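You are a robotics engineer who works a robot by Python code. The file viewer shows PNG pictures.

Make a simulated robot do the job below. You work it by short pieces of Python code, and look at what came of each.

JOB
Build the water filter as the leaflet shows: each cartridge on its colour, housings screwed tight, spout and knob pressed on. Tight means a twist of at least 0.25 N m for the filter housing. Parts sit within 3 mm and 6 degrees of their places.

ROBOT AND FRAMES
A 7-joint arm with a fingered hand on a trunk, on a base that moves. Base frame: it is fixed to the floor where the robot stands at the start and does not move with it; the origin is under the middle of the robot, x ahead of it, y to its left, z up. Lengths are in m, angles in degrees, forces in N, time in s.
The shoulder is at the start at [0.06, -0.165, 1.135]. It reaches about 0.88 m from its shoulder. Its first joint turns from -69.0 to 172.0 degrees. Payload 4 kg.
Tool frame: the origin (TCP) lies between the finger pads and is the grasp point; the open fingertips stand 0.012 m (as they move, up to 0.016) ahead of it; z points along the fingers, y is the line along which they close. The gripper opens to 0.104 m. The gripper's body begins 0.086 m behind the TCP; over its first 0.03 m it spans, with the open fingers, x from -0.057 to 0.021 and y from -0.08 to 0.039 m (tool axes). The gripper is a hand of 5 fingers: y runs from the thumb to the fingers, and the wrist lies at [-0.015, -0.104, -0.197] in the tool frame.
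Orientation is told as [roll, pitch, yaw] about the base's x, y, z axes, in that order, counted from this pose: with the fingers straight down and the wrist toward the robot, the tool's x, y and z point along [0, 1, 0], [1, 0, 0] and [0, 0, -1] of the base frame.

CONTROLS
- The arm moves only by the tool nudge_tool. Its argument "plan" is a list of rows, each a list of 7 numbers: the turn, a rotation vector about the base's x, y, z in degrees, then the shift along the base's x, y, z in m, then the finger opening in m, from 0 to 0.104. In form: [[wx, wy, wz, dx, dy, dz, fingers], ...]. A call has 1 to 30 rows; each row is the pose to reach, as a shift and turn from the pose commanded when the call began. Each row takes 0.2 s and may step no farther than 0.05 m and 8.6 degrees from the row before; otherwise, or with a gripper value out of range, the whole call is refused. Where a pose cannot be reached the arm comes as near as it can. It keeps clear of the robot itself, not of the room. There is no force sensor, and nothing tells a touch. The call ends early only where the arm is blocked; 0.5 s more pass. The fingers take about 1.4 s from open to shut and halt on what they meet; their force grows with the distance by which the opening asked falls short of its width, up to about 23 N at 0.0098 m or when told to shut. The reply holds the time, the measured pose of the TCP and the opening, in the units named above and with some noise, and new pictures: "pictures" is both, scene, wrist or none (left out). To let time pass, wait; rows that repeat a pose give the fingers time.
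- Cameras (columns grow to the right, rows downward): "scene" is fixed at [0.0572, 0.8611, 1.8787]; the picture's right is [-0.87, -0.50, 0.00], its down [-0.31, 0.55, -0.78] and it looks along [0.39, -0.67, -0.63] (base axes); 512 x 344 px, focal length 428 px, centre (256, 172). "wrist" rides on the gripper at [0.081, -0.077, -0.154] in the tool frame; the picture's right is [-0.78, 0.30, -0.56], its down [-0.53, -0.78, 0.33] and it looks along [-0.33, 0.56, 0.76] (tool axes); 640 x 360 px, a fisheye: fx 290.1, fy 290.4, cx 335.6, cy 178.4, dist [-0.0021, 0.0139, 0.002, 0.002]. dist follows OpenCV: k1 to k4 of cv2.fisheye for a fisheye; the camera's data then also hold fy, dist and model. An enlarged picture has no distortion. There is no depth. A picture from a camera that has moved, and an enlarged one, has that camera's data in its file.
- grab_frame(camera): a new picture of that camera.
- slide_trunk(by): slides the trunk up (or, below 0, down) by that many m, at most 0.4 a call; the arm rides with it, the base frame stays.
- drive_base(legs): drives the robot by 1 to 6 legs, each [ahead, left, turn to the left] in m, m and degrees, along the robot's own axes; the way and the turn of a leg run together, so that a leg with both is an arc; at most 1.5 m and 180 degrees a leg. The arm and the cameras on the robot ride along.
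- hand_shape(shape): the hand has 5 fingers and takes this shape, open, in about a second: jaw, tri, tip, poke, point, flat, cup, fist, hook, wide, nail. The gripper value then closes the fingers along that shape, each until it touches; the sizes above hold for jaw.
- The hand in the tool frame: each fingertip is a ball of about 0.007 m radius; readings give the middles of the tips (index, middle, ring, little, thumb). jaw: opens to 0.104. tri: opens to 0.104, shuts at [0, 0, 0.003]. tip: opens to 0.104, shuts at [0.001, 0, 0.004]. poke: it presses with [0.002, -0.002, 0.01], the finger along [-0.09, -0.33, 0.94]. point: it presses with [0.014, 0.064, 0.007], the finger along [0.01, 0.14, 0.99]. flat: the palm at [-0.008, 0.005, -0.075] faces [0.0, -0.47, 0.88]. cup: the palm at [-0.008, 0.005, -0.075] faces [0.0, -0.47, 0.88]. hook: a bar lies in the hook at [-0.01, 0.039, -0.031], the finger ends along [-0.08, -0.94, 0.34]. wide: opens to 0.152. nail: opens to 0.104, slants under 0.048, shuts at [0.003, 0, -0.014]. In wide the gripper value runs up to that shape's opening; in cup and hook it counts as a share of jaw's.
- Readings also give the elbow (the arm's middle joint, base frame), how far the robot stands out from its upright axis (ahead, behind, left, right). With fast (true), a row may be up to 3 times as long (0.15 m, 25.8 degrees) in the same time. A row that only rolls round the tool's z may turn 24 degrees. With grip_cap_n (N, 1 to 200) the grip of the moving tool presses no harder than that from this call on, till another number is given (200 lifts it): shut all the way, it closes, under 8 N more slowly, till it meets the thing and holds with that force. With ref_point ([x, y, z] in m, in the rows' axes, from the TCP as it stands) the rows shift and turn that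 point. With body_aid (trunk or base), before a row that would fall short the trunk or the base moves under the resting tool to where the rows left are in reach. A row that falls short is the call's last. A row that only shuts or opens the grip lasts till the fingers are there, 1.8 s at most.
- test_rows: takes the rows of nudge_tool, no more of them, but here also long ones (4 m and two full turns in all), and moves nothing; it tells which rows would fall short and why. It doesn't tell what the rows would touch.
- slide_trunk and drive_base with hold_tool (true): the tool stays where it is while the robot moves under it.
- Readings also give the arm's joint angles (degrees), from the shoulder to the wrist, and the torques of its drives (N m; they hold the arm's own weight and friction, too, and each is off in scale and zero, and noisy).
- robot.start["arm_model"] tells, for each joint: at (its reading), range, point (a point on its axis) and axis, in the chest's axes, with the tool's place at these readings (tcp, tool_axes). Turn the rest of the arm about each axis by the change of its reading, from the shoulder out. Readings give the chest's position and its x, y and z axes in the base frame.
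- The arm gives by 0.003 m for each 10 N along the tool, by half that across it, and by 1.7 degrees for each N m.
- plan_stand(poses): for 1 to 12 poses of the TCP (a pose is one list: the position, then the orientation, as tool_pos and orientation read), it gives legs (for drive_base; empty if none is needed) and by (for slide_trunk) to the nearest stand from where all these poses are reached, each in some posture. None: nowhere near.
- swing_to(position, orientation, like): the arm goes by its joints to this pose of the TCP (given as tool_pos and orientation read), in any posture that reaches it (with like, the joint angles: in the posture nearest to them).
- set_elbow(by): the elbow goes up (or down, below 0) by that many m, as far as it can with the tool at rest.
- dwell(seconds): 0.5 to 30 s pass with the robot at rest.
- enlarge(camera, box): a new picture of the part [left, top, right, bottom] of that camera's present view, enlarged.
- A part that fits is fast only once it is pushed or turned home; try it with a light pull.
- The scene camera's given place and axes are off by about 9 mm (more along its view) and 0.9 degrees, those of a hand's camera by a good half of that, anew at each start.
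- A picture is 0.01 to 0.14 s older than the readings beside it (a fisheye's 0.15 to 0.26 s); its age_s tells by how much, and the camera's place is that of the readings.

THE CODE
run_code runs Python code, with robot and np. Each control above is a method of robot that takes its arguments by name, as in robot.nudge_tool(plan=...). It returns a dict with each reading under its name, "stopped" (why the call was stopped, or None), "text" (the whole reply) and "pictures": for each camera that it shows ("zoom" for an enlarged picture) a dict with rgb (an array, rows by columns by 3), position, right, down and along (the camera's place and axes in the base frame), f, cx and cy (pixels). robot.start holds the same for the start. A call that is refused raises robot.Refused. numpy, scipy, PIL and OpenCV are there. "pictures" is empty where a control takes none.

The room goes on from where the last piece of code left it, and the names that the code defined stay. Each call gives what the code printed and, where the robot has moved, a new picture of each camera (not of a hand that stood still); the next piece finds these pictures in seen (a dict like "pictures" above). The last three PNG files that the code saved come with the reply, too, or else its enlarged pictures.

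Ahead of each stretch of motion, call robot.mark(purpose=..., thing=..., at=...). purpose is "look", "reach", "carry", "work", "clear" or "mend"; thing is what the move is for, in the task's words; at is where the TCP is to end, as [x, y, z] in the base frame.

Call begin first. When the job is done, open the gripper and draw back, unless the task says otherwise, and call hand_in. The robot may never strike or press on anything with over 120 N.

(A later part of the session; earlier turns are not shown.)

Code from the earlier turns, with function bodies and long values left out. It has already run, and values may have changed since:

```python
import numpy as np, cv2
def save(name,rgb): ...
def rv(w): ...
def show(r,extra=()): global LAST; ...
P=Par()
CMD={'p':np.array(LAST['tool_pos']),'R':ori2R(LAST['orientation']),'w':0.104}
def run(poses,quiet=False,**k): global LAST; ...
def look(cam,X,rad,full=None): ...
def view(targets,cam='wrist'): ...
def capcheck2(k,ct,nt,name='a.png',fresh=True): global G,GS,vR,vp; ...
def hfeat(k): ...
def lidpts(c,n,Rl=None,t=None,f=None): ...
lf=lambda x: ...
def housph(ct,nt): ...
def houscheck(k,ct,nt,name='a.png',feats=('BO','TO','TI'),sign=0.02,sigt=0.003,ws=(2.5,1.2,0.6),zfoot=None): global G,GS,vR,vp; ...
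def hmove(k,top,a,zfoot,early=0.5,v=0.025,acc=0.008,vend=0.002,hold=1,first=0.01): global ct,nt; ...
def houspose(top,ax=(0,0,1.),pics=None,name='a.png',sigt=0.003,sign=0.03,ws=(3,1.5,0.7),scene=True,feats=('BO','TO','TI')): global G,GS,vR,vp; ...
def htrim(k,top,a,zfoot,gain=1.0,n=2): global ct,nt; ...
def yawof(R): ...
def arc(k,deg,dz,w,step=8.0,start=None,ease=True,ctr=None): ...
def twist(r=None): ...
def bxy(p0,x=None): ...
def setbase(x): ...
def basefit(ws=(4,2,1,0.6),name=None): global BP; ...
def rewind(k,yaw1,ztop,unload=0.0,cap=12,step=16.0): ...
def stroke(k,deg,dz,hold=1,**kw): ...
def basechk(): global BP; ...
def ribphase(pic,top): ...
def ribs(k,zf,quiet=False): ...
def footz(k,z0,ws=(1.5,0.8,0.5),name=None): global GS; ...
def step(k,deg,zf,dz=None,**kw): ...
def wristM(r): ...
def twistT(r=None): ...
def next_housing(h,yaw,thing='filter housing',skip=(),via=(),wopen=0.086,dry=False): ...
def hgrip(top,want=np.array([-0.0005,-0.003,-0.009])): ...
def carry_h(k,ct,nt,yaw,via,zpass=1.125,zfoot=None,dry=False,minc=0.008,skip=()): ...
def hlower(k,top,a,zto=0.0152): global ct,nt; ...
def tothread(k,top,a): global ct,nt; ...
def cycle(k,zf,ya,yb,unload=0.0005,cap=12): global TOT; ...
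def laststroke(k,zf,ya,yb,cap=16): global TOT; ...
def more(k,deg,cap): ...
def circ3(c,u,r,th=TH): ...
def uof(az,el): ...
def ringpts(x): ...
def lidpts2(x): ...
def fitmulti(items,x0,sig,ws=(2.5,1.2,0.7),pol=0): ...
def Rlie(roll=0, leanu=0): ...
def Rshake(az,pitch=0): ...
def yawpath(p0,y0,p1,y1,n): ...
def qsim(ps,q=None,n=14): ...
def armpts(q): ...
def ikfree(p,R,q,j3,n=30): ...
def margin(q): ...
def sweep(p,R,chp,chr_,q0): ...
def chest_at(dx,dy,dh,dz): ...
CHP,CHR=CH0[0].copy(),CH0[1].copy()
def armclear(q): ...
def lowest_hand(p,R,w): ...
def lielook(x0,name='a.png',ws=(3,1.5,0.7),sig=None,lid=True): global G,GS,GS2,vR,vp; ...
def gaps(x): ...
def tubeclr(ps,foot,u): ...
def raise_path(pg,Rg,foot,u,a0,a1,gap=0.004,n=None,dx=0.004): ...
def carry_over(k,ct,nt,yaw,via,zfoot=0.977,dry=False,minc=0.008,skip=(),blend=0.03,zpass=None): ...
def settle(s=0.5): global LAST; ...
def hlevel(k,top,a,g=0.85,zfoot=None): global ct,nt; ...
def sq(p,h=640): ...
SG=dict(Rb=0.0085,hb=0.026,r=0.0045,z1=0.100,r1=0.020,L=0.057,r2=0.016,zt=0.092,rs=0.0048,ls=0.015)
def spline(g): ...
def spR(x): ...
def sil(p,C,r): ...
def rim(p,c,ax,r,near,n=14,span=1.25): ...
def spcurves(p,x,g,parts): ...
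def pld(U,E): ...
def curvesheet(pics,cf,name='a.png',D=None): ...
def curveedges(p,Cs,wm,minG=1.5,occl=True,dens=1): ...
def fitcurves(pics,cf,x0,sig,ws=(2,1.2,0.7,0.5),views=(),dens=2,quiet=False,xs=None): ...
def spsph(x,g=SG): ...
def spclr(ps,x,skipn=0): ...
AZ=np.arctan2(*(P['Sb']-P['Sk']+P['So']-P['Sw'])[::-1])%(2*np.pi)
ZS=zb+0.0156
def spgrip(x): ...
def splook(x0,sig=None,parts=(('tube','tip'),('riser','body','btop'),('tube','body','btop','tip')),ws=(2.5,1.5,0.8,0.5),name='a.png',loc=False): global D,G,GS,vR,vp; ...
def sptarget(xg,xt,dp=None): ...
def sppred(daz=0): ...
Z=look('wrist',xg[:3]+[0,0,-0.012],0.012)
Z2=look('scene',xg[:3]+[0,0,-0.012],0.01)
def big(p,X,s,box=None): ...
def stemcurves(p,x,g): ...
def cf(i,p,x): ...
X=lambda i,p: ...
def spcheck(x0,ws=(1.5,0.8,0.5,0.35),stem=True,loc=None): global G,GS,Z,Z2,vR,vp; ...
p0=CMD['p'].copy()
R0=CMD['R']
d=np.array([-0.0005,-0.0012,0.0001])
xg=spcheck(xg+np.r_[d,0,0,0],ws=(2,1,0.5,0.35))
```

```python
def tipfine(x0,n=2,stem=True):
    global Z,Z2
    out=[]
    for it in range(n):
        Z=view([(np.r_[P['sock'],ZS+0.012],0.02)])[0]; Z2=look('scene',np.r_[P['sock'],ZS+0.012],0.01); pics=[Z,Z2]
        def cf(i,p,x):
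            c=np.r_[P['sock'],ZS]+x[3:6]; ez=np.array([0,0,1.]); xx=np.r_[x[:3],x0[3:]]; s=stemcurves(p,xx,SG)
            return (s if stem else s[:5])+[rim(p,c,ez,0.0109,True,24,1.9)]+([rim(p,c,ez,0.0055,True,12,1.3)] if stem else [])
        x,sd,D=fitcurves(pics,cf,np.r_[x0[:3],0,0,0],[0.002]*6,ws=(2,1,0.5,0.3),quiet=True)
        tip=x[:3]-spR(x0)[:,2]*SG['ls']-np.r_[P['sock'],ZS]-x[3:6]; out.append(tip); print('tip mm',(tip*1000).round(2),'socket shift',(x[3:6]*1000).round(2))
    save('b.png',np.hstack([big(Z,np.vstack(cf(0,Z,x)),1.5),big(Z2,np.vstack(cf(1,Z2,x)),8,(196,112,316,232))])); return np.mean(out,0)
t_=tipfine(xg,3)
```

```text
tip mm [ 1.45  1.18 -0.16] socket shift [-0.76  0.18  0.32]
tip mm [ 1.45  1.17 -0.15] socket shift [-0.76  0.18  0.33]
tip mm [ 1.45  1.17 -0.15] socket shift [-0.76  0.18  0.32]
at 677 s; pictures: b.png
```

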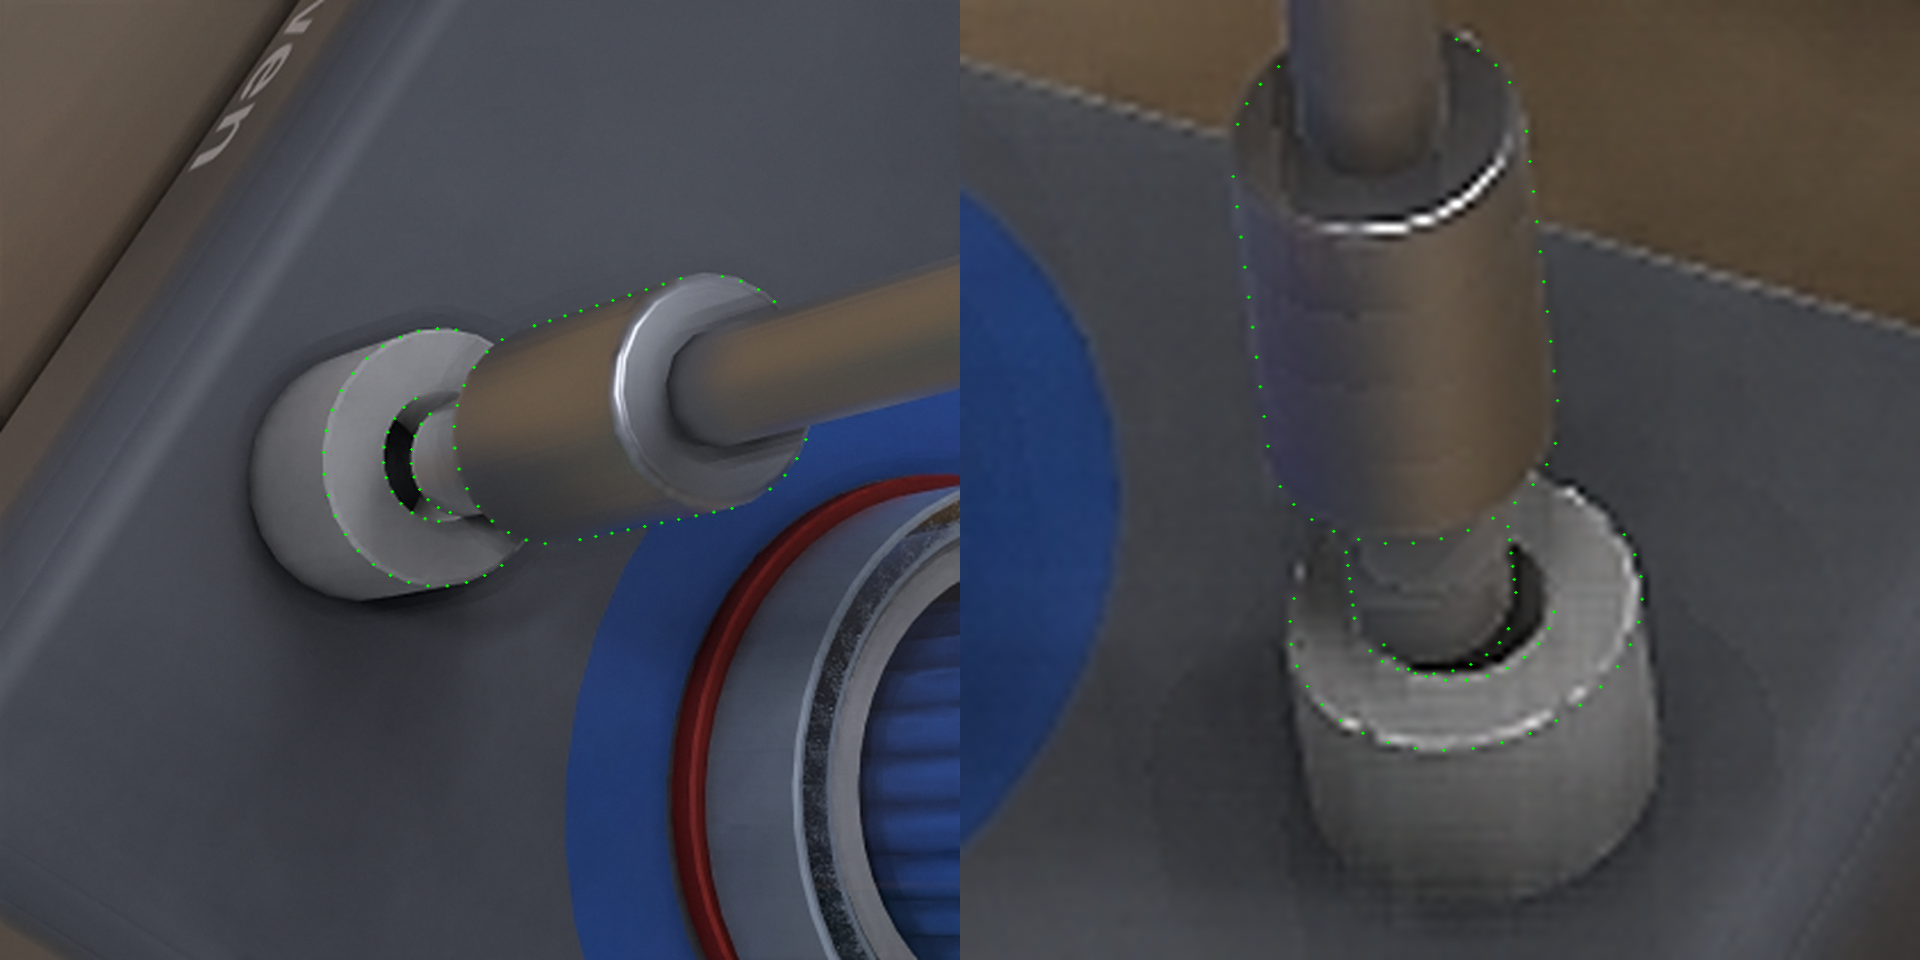

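```python
p0=CMD['p'].copy(); R0=CMD['R']; R1=rv([0,np.radians(0.5),0])@R0
r=run([(p0+[0,0,0.0014],R0,0.0),(p0+[0,0,0.0012],R1,0.0)]); settle()
xg=spcheck(np.r_[P['sock']+[0.0004,0.0003],ZS+SG['ls']+0.001,-0.008,-0.005,AZ],ws=(2,1,0.5,0.35)); t_=tipfine(xg,1)
```

```text
t 677.2 pos [0.649, 0.2168, 0.9703] ori [-4.4, -1.4, 105.9] w 0.0007 stopped None
  q [107.7, 55.6, -120.5, 119.0, 107.2, -35.0, -32.1] tq [9.83, -4.22, 7.46, -0.51, 0.39, 0.55, -0.05]
  err mm [ 0.6 -1.1 -0.3] deg [-0.08  0.13 -0.25] elbow [0.6301, -0.1882, 1.2684]
t 677.7 pos [0.6489, 0.2168, 0.9701] ori [-4.4, -1.4, 106.0] w 0.0007 stopped None
  q [107.7, 55.6, -120.5, 119.0, 107.2, -35.1, -32.2] tq [10.18, -3.88, 7.46, -0.28, 0.34, 0.57, -0.04]
{'v226': (5, 0.048)}
v226 [ 0.0007  0.0002 -0.      0.0007 -0.0012 -0.0007] [0.0004 0.0006 0.0006 0.0024 0.0017 0.001 ]
res px [(75, 0.38), (87, 0.52), (227, 0.26)]
TIP offset mm [0.23 0.24 0.62] tilt [-0.58 -0.66] az err -0.7
grip point in tool [-1.   1.7  1.5] axis [-0.065  0.016 -0.998] arm [ 0.991  0.116 -0.062] true-cmd [ 1.3 -0.6 -0.7]
tip mm [ 0.58  0.65 -0.3 ] socket shift [-1.08 -0.31 -0.3 ]
at 678 s; pictures: scene, wrist, a.png, b.png
```

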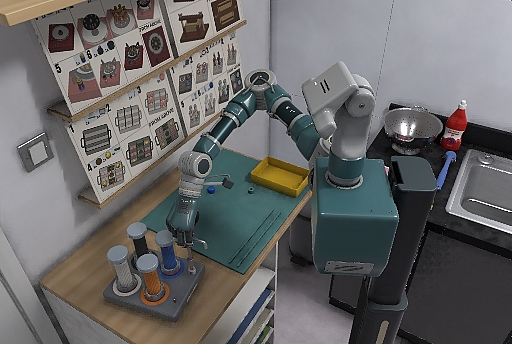

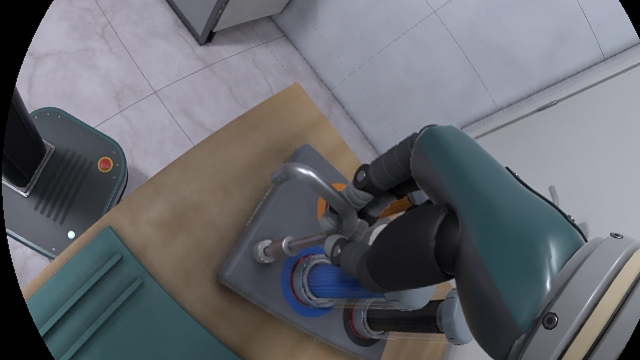

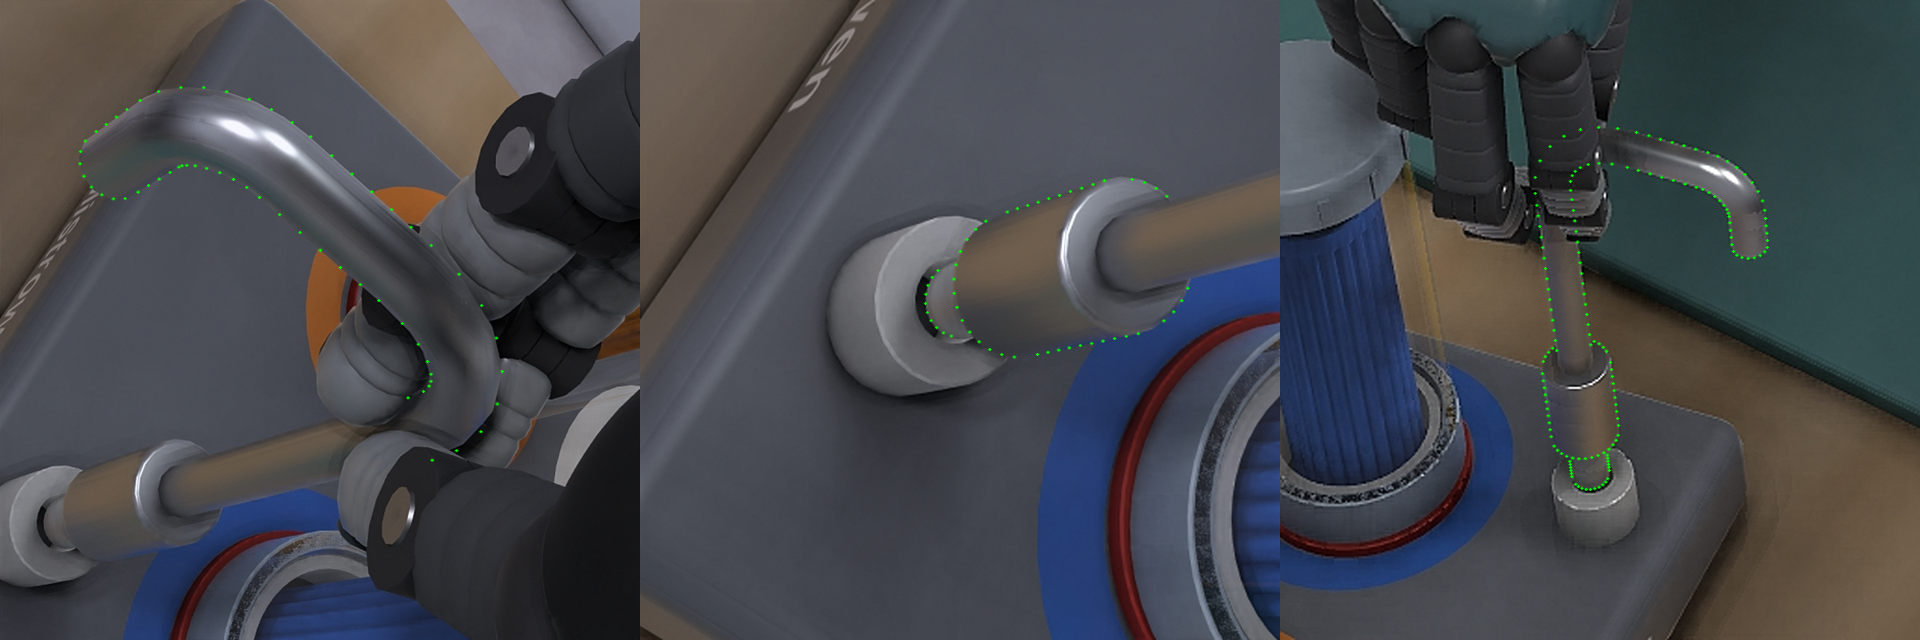

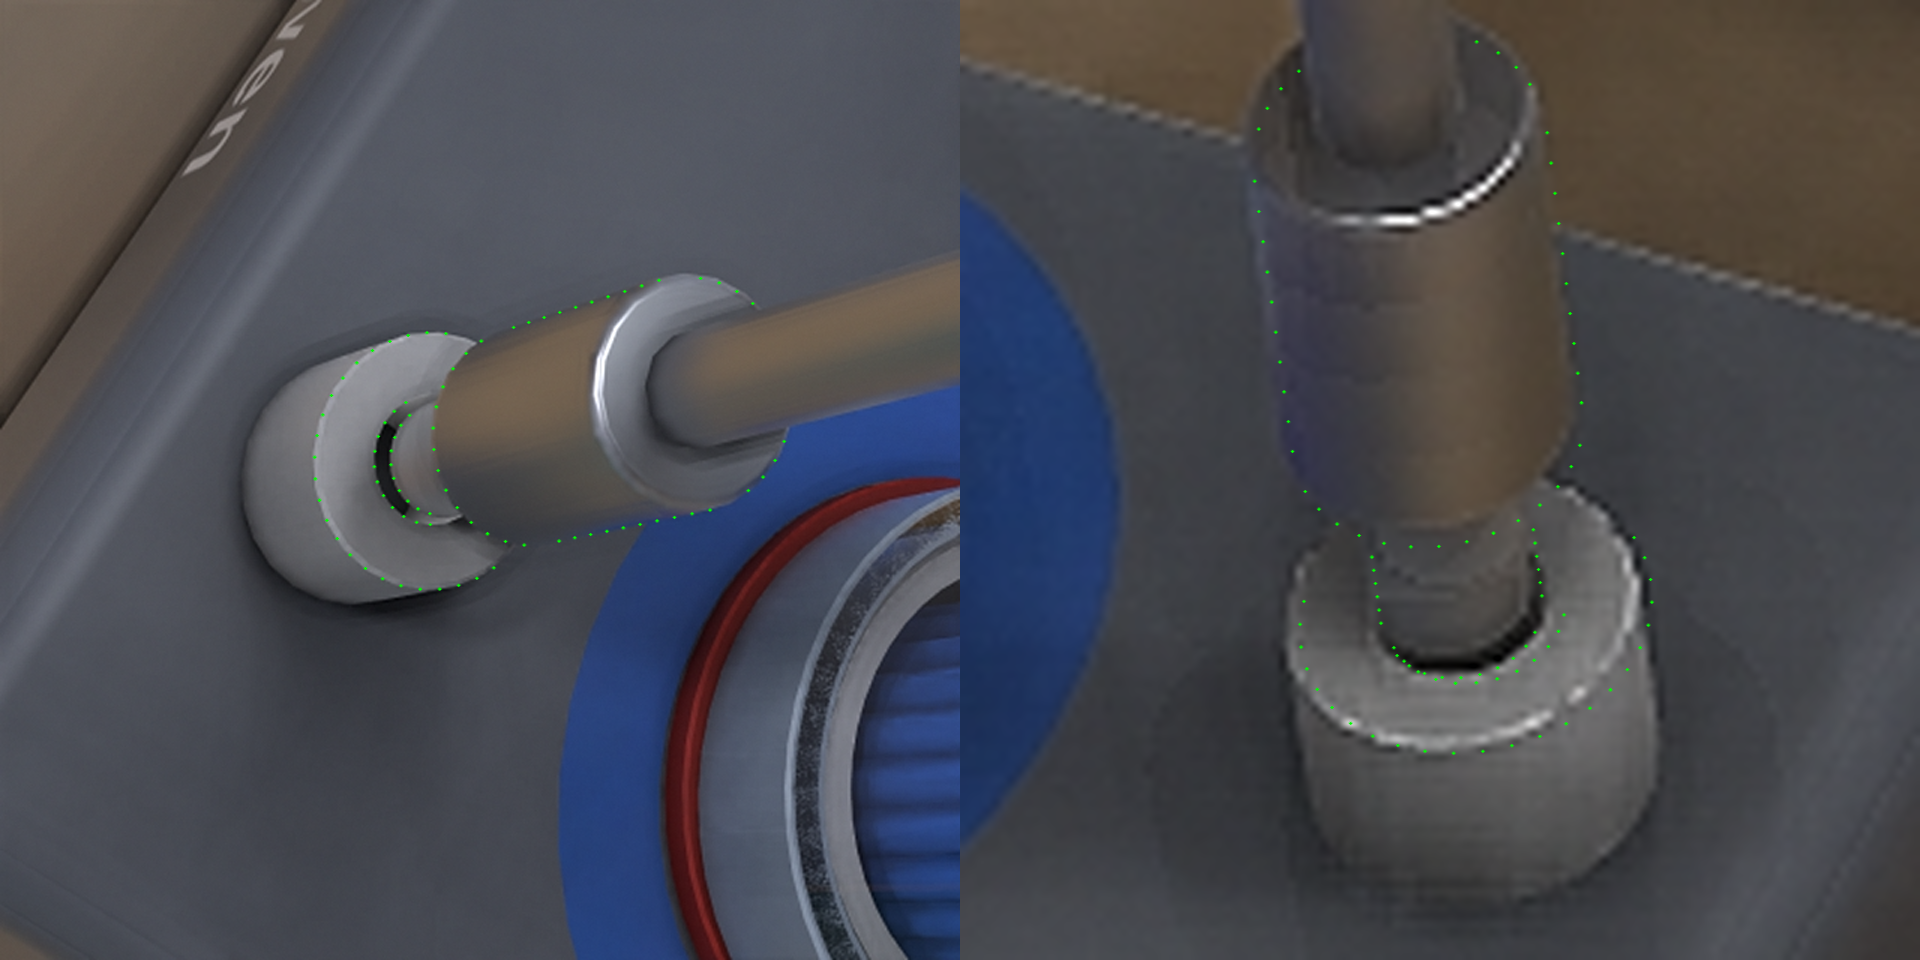

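```python
p0=CMD['p'].copy(); R0=CMD['R']; d=np.array([-0.0002,-0.0001,0])
robot.mark(purpose='carry',thing='spout',at=[float(p0[0]),float(p0[1]),0.954])
r=run([(p0+d-[0,0,z],R0,0.0) for z in(0.0008,0.0016,0.0025,0.0036)]); settle(); print(LAST['fingertips'])
xg=spcheck(xg-[0,0,0.002,0,0,0],stem=False,loc=['prob','proo','prok','socko'],ws=(2,1,0.5,0.35))
```

```text
t 678.6 pos [0.6493, 0.2182, 0.9672] ori [-4.4, -1.4, 106.0] w 0.0007 stopped None
  q [107.4, 55.4, -120.5, 118.9, 107.0, -34.8, -32.0] tq [8.62, -3.37, 6.41, -0.56, 0.21, 0.42, -0.09]
  err mm [1.1 0.4 0.2] deg [-0.08  0.13 -0.15] elbow [0.6319, -0.1872, 1.2678]
t 679.1 pos [0.6495, 0.2182, 0.9672] ori [-4.4, -1.4, 106.0] w 0.0007 stopped None
  q [107.4, 55.4, -120.5, 118.9, 107.0, -34.8, -32.1] tq [8.92, -3.71, 6.11, -0.41, 0.19, 0.37, -0.06]
[[0.0094, 0.0047, 0.0036], [-0.0082, 0.0049, 0.0026], [-0.0255, -0.0039, -0.0661], [-0.0366, -0.0052, -0.0703], [-0.0006, -0.0078, 0.0021]]
{'v228': (4, 0.038)}
v228 [ 0.0007  0.0004 -0.0006 -0.0004  0.0019 -0.001 ] [0.0004 0.0006 0.0006 0.0024 0.0018 0.001 ]
res px [(90, 0.34), (70, 0.5), (206, 0.21)]
TIP offset mm [-0.2   0.92 -0.39] tilt [-0.37 -0.55] az err -0.3
grip point in tool [-1.   1.9  1.2] axis [-0.068  0.017 -0.998] arm [ 0.992  0.111 -0.066] true-cmd [1.5 0.2 1.6]
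at 679 s; pictures: scene, wrist, a.png
```

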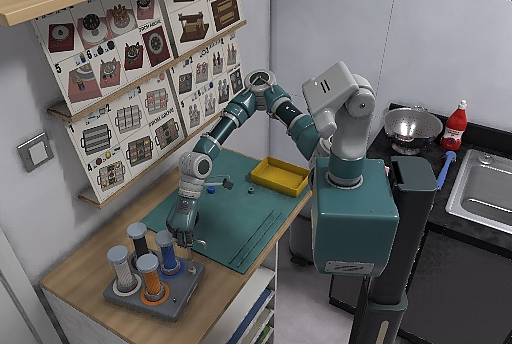

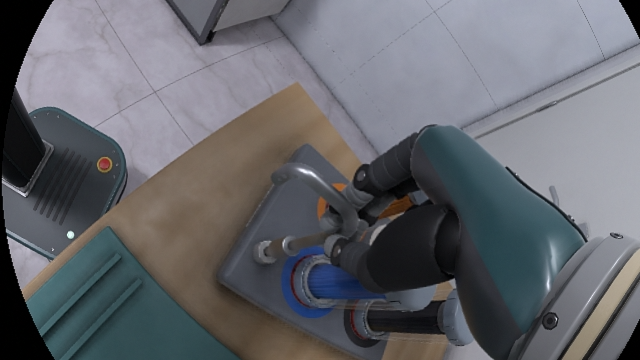

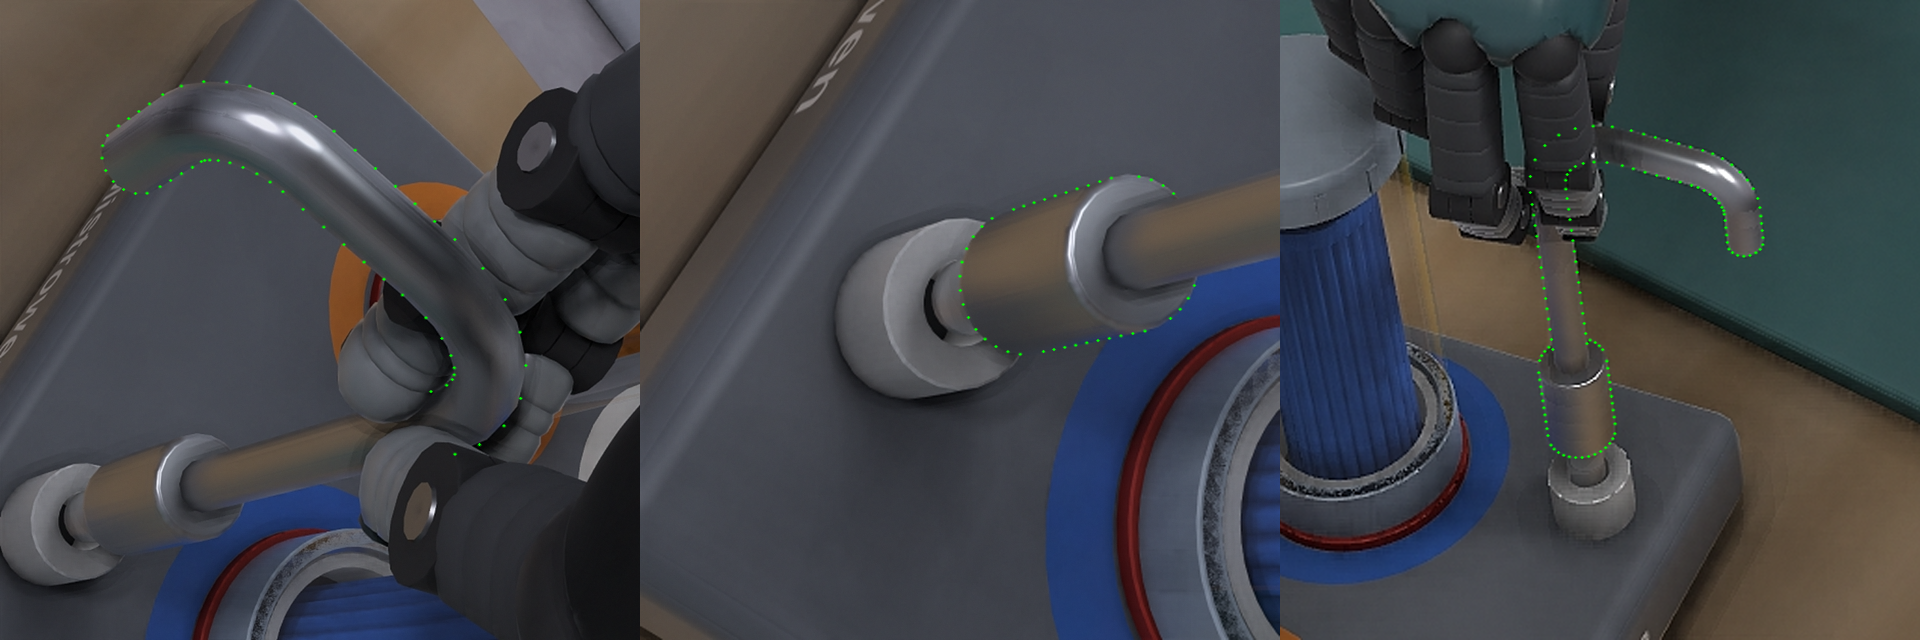

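```python
p0=CMD['p'].copy(); R0=CMD['R']; df=np.array([0.0001,-0.00095]); s=-df/0.112; R1=rv([-s[1],s[0],0])@R0
r=run([(p0+[0,0,z],R1,0.0) for z in(0.0006,0.0014,0.0022,0.0022,0.0012,0.0002,-0.001)]); settle(); print(LAST['fingertips'])
xg=spcheck(xg-[0,0.0006,0.001,0,0,0],stem=False,loc=['prob','proo','prok','socko'],ws=(2,1,0.5,0.35))
```

```text
t 680.7 pos [0.6496, 0.2179, 0.9668] ori [-4.5, -1.4, 106.0] w 0.0007 stopped None
  q [107.2, 55.5, -120.4, 118.9, 107.0, -34.8, -32.2] tq [8.29, -3.68, 5.57, -0.79, 0.01, 0.32, -0.1]
  err mm [1.4 0.1 0.8] deg [ 0.43  0.08 -0.15] elbow [0.635, -0.1844, 1.2672]
t 681.2 pos [0.6498, 0.218, 0.9668] ori [-4.5, -1.4, 106.0] w 0.0007 stopped None
  q [107.2, 55.5, -120.4, 118.8, 107.0, -34.8, -32.2] tq [8.38, -3.68, 5.38, -0.51, 0.11, 0.25, -0.09]
[[0.0094, 0.0047, 0.0036], [-0.0082, 0.0049, 0.0026], [-0.0255, -0.0039, -0.0661], [-0.0366, -0.0052, -0.0703], [-0.0006, -0.0078, 0.0021]]
{'v229': (5, 0.045)}
v229 [ 0.0007  0.0004 -0.0005 -0.0005  0.0019 -0.0005] [0.0004 0.0004 0.0005 0.0016 0.0014 0.0007]
res px [(83, 0.34), (71, 0.61), (206, 0.23)]
TIP offset mm [-0.19  0.98 -0.45] tilt [-0.22 -0.74] az err -0.4
grip point in tool [-1.   1.8  0.9] axis [-0.07   0.013 -0.997] arm [ 0.991  0.112 -0.068] true-cmd [1.8 0.  2.2]
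at 681 s; pictures: scene, wrist, a.png
```

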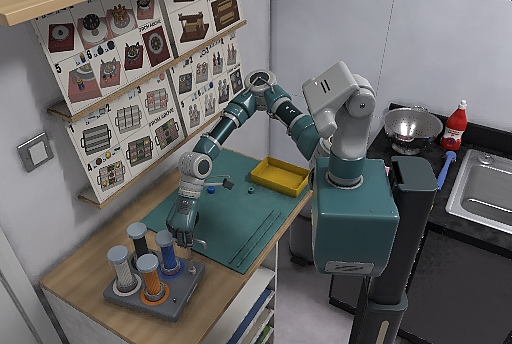

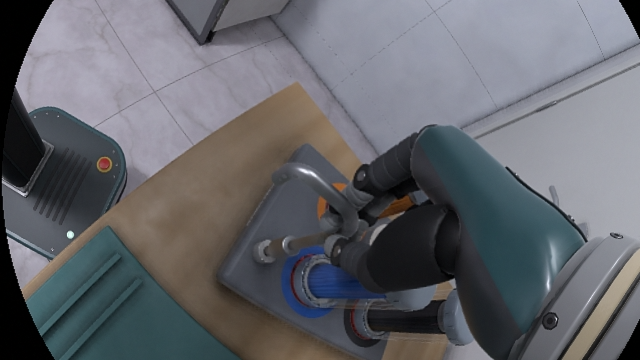

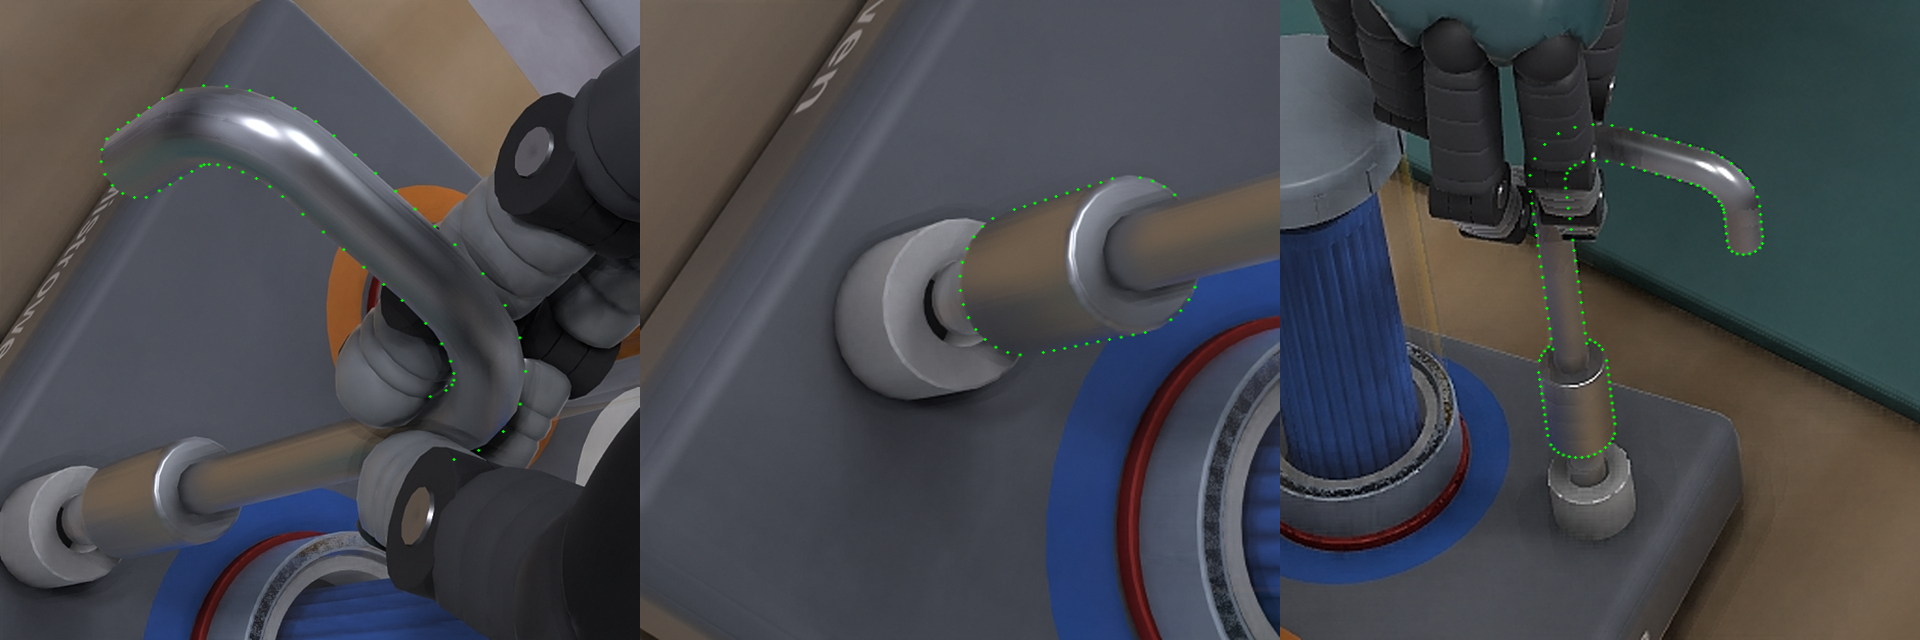

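```python
p0=CMD['p'].copy(); R0=CMD['R']; df=np.array([0.0004,-0.0029]); s=-df/0.112; w=np.array([-s[1],s[0],0]); print(np.degrees(w)); R1=rv(w)@R0
r=run([(p0+[0,0,0.0004],rv(w/2)@R0,0.0)]+[(p0+[0,0,z],R1,0.0) for z in(0.0009,0.0015,0.0021,0.0027)]); settle(); print(LAST['fingertips'])
xg=spcheck(xg-[0,0.0006,0.000,0,0,0],stem=False,loc=['prob','proo','prok','socko'],ws=(2,1,0.5,0.35))
```

```text
[-1.4836 -0.2046  0.    ]
t 682.4 pos [0.6493, 0.2185, 0.9673] ori [-4.0, 0.3, 105.9] w 0.0007 stopped None
  q [109.6, 53.8, -122.1, 118.6, 107.7, -35.6, -31.0] tq [9.71, -4.71, 6.59, -0.78, 0.12, 0.45, -0.02]
  err mm [ 1.1  0.7 -1.4] deg [ 0.15  0.29 -0.25] elbow [0.6341, -0.1793, 1.2738]
t 682.9 pos [0.6492, 0.2184, 0.9673] ori [-4.0, 0.3, 105.9] w 0.0007 stopped None
  q [109.6, 53.8, -122.1, 118.6, 107.6, -35.6, -30.9] tq [9.66, -4.39, 6.58, -0.66, 0.23, 0.42, -0.06]
[[0.0094, 0.0047, 0.0036], [-0.0082, 0.0049, 0.0026], [-0.0255, -0.0039, -0.0661], [-0.0366, -0.0052, -0.0703], [-0.0006, -0.0078, 0.0021]]
{'v230': (4, 0.041)}
v230 [ 0.0005  0.0007 -0.0013  0.0003  0.0018  0.0003] [0.0004 0.0006 0.0006 0.0025 0.0018 0.001 ]
res px [(97, 0.44), (68, 0.54), (203, 0.3)]
TIP offset mm [-0.19  0.85 -0.25] tilt [-0.5  -0.41] az err -0.5
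grip point in tool [-1.1  2.   1.6] axis [-0.057 -0.009 -0.998] arm [ 0.992  0.114 -0.058] true-cmd [1.2 0.3 0.5]
at 683 s; pictures: scene, wrist, a.png
```

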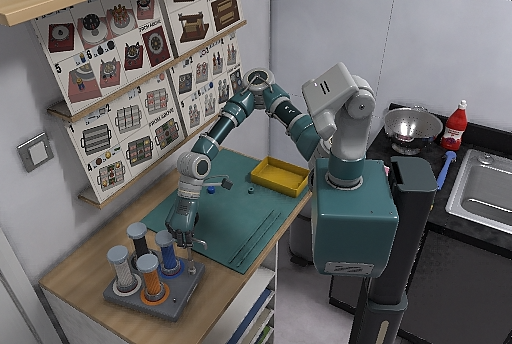

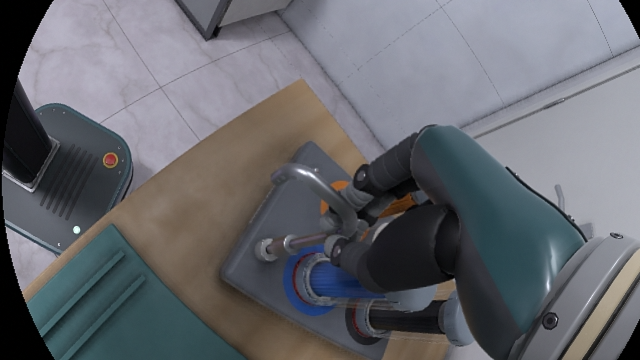

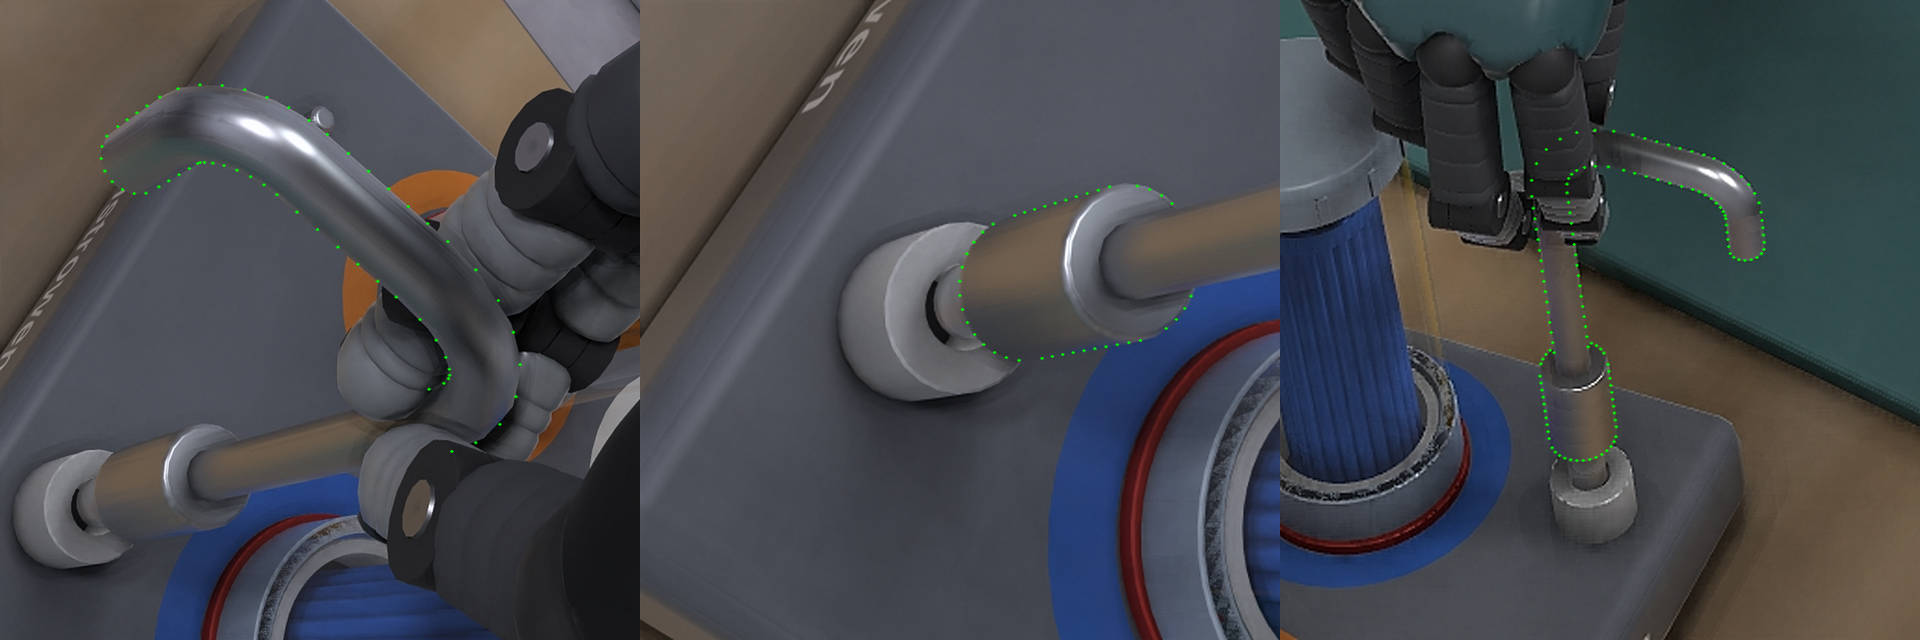

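```python
for i in range(3):
    r=run([(CMD['p']+[0,0,0.0006],CMD['R'],0.0)],quiet=True); settle()
    xg=spcheck(xg,stem=False,loc=['prob','proo','prok','socko'],ws=(2,1,0.5,0.35))
    tip=xg[:3]-spR(xg)[:,2]*SG['ls']-np.r_[P['sock'],ZS]
    if tip[1]<0.0005 or LAST['joint torques'][2]>7.25: break
```

```text
t 683.7 pos [0.6493, 0.2183, 0.9674] ori [-3.9, 0.3, 106.0] w 0.0007 stopped None
  q [109.6, 53.9, -122.1, 118.6, 107.7, -35.6, -31.0] tq [9.69, -3.29, 6.51, -0.71, 0.23, 0.46, -0.06]
{'v231': (4, 0.041)}
v231 [ 0.0005  0.0007 -0.0012 -0.0001  0.0019  0.0004] [0.0004 0.0006 0.0006 0.0025 0.0018 0.001 ]
res px [(94, 0.44), (70, 0.58), (204, 0.27)]
TIP offset mm [-0.2   0.8  -0.19] tilt [-0.46 -0.46] az err -0.4
grip point in tool [-1.1  2.1  1.7] axis [-0.057 -0.01  -0.998] arm [ 0.992  0.114 -0.058] true-cmd [1.3 0.1 0.1]
t 684.6 pos [0.6503, 0.2182, 0.9692] ori [-3.9, 0.3, 106.0] w 0.0007 stopped None
  q [109.6, 53.9, -122.1, 118.7, 107.7, -35.7, -30.9] tq [10.74, -4.58, 7.43, -0.59, 0.36, 0.58, -0.04]
{'v232': (5, 0.042)}
v232 [ 0.0013  0.0001  0.0001 -0.0007  0.0002 -0.0003] [0.0004 0.0004 0.0004 0.0017 0.0014 0.0007]
res px [(82, 0.45), (67, 0.53), (206, 0.23)]
TIP offset mm [ 1.6  -1.65 -0.09] tilt [-1.28  0.65] az err -0.0
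grip point in tool [-1.   1.9  1.6] axis [-0.049  0.01  -0.999] arm [ 0.993  0.107 -0.048] true-cmd [ 1.5 -0.  -0.5]
at 685 s; pictures: scene, wrist, a.png
```

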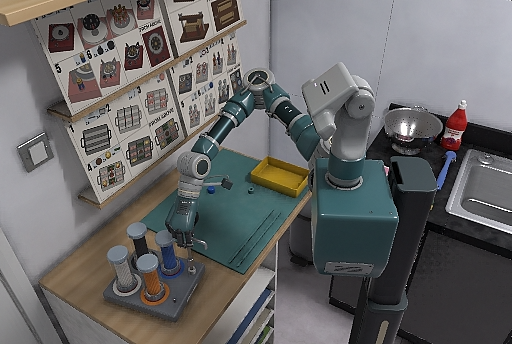

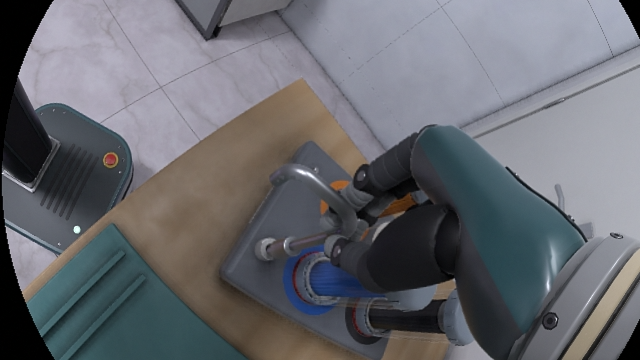

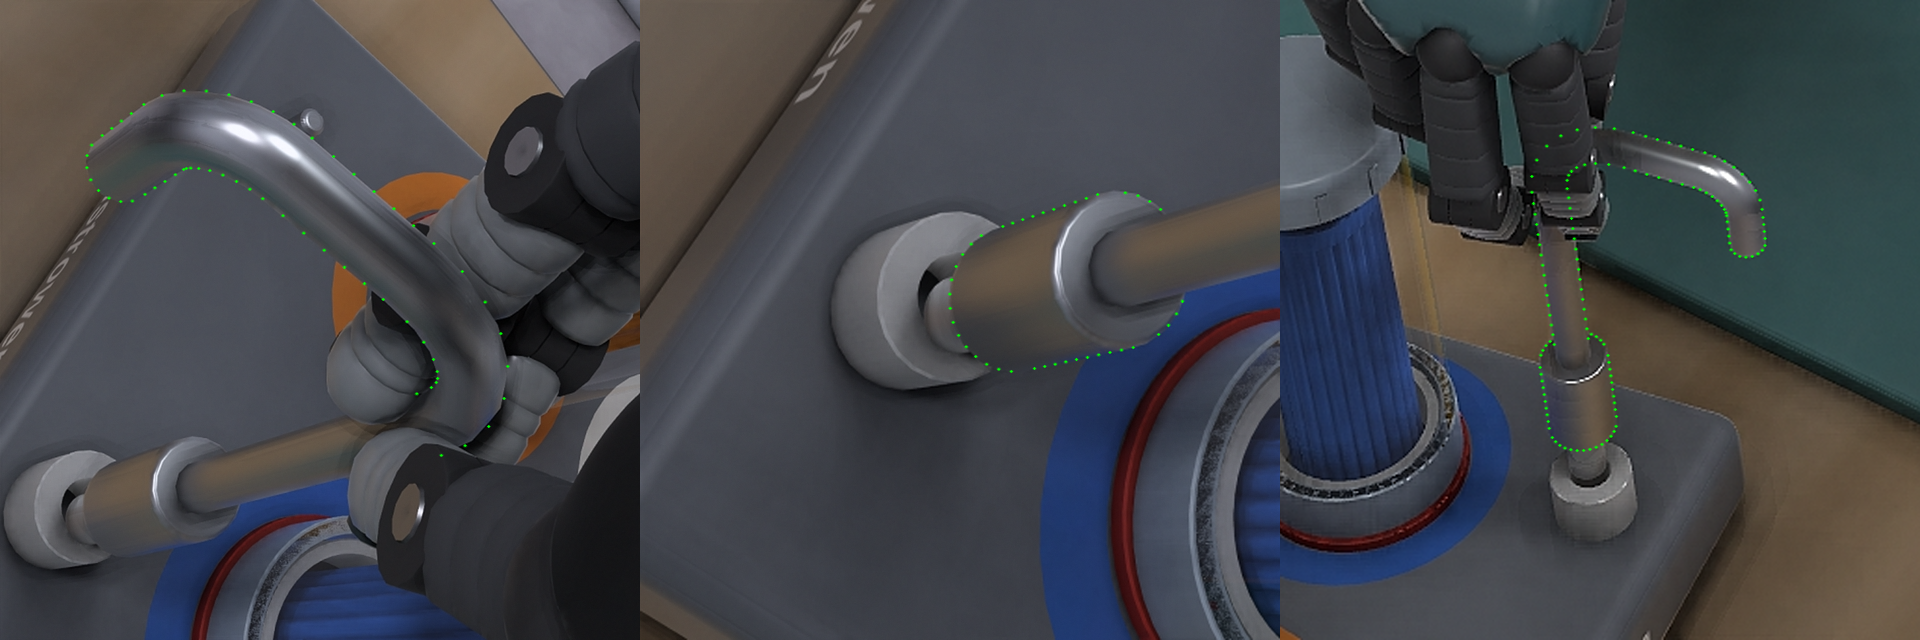

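```python
def spnudge(xg,dz=0.0,g=1.0,frac=0.6):
    "brings the tip over the hole: part of the tilt by a turn about the grip, the rest by a shift"
    tip=xg[:2]-spR(xg)[:2,2]*SG['ls']-P['sock']; s=-xg[3:5]*frac; dtip=-s*0.112; d=np.r_[(-tip-dtip)*g,dz]
    R1=rv([-s[1],s[0],0])@CMD['R']; p0=CMD['p'].copy(); print('shift',(d*1000).round(2),'turn',np.degrees(s).round(2))
    rows=([(p0+[0,0,dz*0.8],CMD['R'],0.0)] if dz>0 else [])+[(p0+d,R1,0.0)]
    run(rows,quiet=True); settle()
    return spcheck(np.r_[P['sock'],xg[2]+dz,xg[3:5]+s,xg[5]],ws=(2,1,0.5,0.35))
xg=spnudge(xg,dz=0.0016,frac=0.8)
```

```text
shift [0.4  0.63 1.6 ] turn [ 1.02 -0.52]
t 685.8 pos [0.6495, 0.2182, 0.9713] ori [-3.1, -0.4, 106.1] w 0.0007 stopped None
  q [109.0, 54.4, -121.1, 118.1, 109.6, -36.3, -32.6] tq [10.24, -3.2, 7.26, -0.75, 0.4, 0.59, -0.04]
{'v233': (6, 0.05)}
v233 [ 0.0005  0.0001 -0.0005 -0.0012  0.0012 -0.0014] [0.0004 0.0006 0.0006 0.0024 0.0018 0.0009]
res px [(81, 0.36), (85, 0.63), (236, 0.25)]
TIP offset mm [ 0.27 -0.17  1.98] tilt [-0.53  0.11] az err 0.0
grip point in tool [-1.   1.9  1.6] axis [-0.047  0.011 -0.999] arm [ 0.993  0.107 -0.045] true-cmd [ 1.2 -0.2 -0. ]
at 686 s; pictures: scene, wrist, a.png
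```

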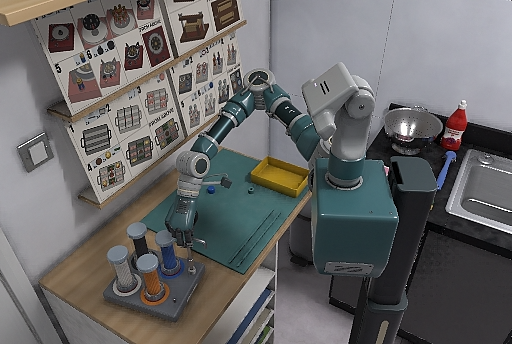

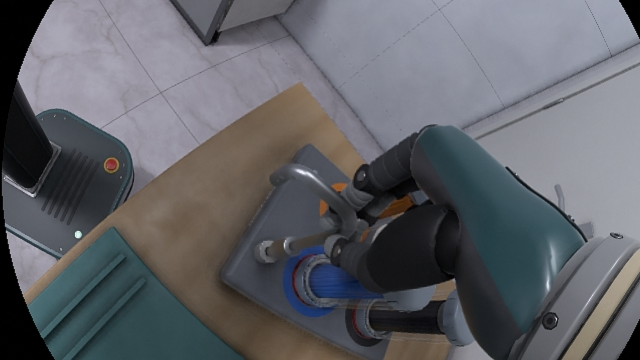

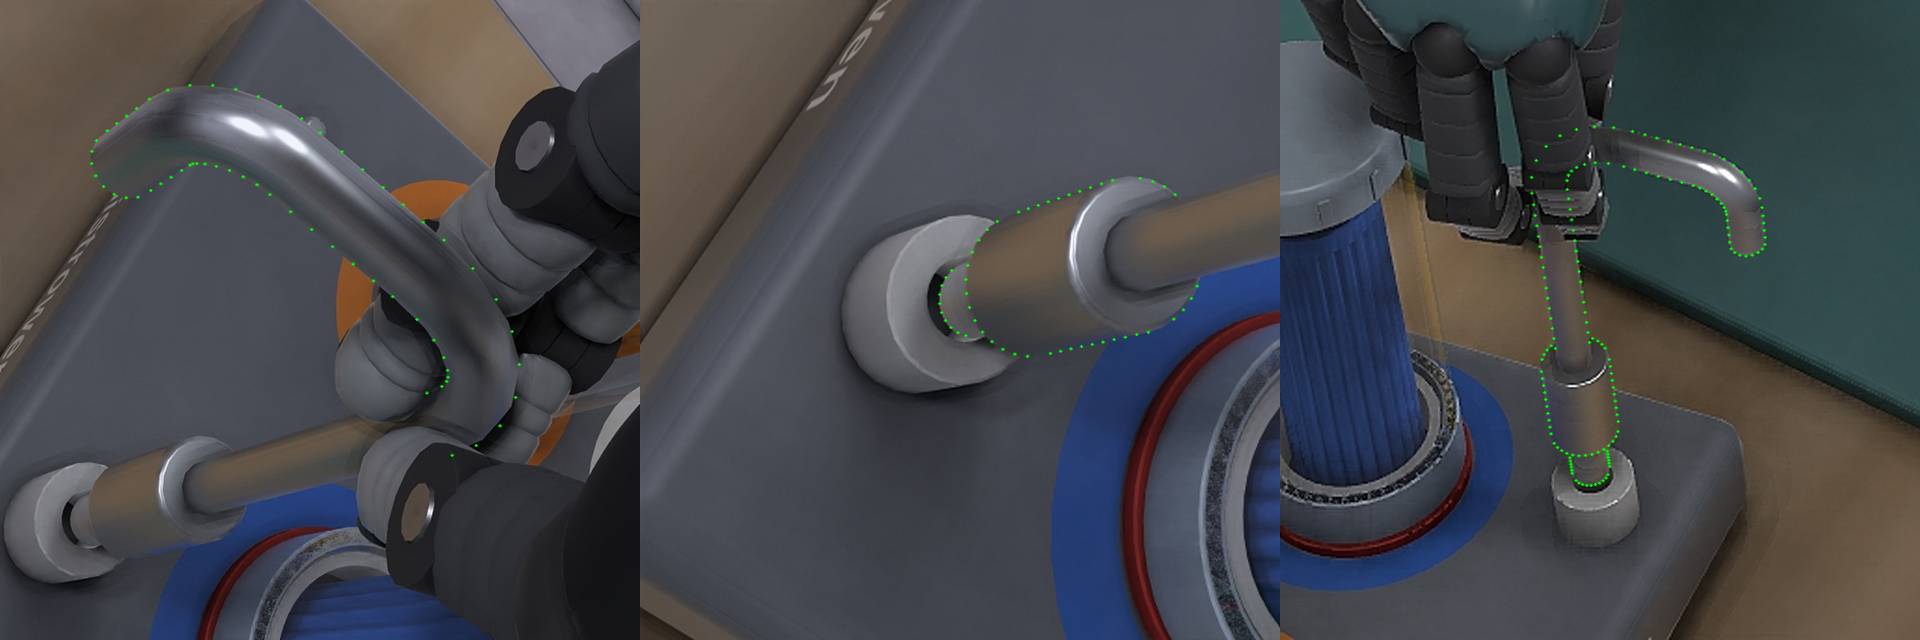

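```python
print({k:v for k,v in LAST.items() if k not in('pictures','text')}); print(CHP)
def trunk(by):
    global LAST
    c0=chestp(LAST); LAST=robot.slide_trunk(by=by); show(LAST); print(LAST['text'].split('\n')[0]); d=chestp(LAST)-c0; print('chest moved',d*1000)
    return d
ck=[k for k in LAST if 'chest' in k]; print(ck,[LAST[k] for k in ck])
```

```text
{'stopped': None, 'time_s': 685.8, 'tool_pos': [0.6495, 0.2182, 0.9713], 'orientation': [-3.1, -0.4, 106.1], 'width': 0.0007, 'shape': 'tri', 'fingertips': [[0.0094, 0.0047, 0.0036], [-0.0082, 0.0049, 0.0026], [-0.0255, -0.0039, -0.0661], [-0.0366, -0.0052, -0.0703], [-0.0006, -0.0078, 0.0021]], 'joint angles': [109.0, 54.4, -121.1, 118.1, 109.6, -36.3, -32.6], 'joint torques': [10.24, -3.2, 7.26, -0.75, 0.4, 0.59, -0.04], 'elbow': [0.6322, -0.1829, 1.2686], 'trunk travel left (down, up)': [-0.709, 0.201], 'robot x, y, heading': [0.2112, 0.0987, 24.9], 'stands out': [0.507, 0.24, 0.24, 0.511], 'chest position': [0.2169, 0.0972, 1.2124], 'chest axes': [[0.9077, 0.4197, -0.0023], [-0.4197, 0.9077, 0.0028], [0.0033, -0.0015, 1.0]]}
[0.2165 0.0988 1.215 ]
['chest position', 'chest axes'] [[0.2169, 0.0972, 1.2124], [[0.9077, 0.4197, -0.0023], [-0.4197, 0.9077, 0.0028], [0.0033, -0.0015, 1.0]]]
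at 686 s; pictures: none, as the robot has not moved
```

```python
chestp=lambda r:np.array(r['chest position'])
robot.mark(purpose='carry',thing='spout',at=[float(CMD['p'][0]),float(CMD['p'][1]),0.954])
d=trunk(-0.0045); print(LAST['trunk travel left (down, up)']); settle(); print(LAST['trunk travel left (down, up)'],LAST['chest position'])
CMD['p']=CMD['p']+[0,0,-0.0045]
xg=spcheck(xg-[0,0,0.0035,0,0,0],stem=False,loc=['prob','proo','prok','socko'],ws=(2,1,0.5,0.35))
```

```text
t 686.4 pos [0.6486, 0.2194, 0.9689] ori [-3.2, -0.5, 106.0] w 0.0007 stopped None
  q [108.5, 54.3, -121.2, 118.0, 109.3, -35.8, -32.7] tq [9.07, -4.25, 6.11, -0.81, 0.08, 0.29, -0.07]
time_s: 686.4
chest moved [-0.3 -0.1  0.1]
[-0.704, 0.206]
t 686.9 pos [0.6487, 0.2195, 0.9689] ori [-3.2, -0.5, 106.0] w 0.0007 stopped None
  q [108.5, 54.3, -121.1, 117.9, 109.3, -35.9, -32.8] tq [9.05, -4.05, 6.21, -0.9, 0.15, 0.33, -0.09]
[-0.704, 0.206] [0.2164, 0.0971, 1.2125]
{'v234': (4, 0.038)}
v234 [ 0.0018  0.0008 -0.0012  0.0005 -0.0004 -0.0009] [0.0004 0.0006 0.0006 0.0024 0.0018 0.001 ]
res px [(79, 0.44), (70, 0.77), (201, 0.23)]
TIP offset mm [ 0.53 -0.45 -0.35] tilt [-0.48  0.35] az err -0.0
grip point in tool [-1.1  1.9  1.2] axis [-0.051  0.017 -0.999] arm [ 0.993  0.106 -0.049] true-cmd [ 1.6 -0.   1.6]
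at 687 s; pictures: scene, wrist, a.png
```

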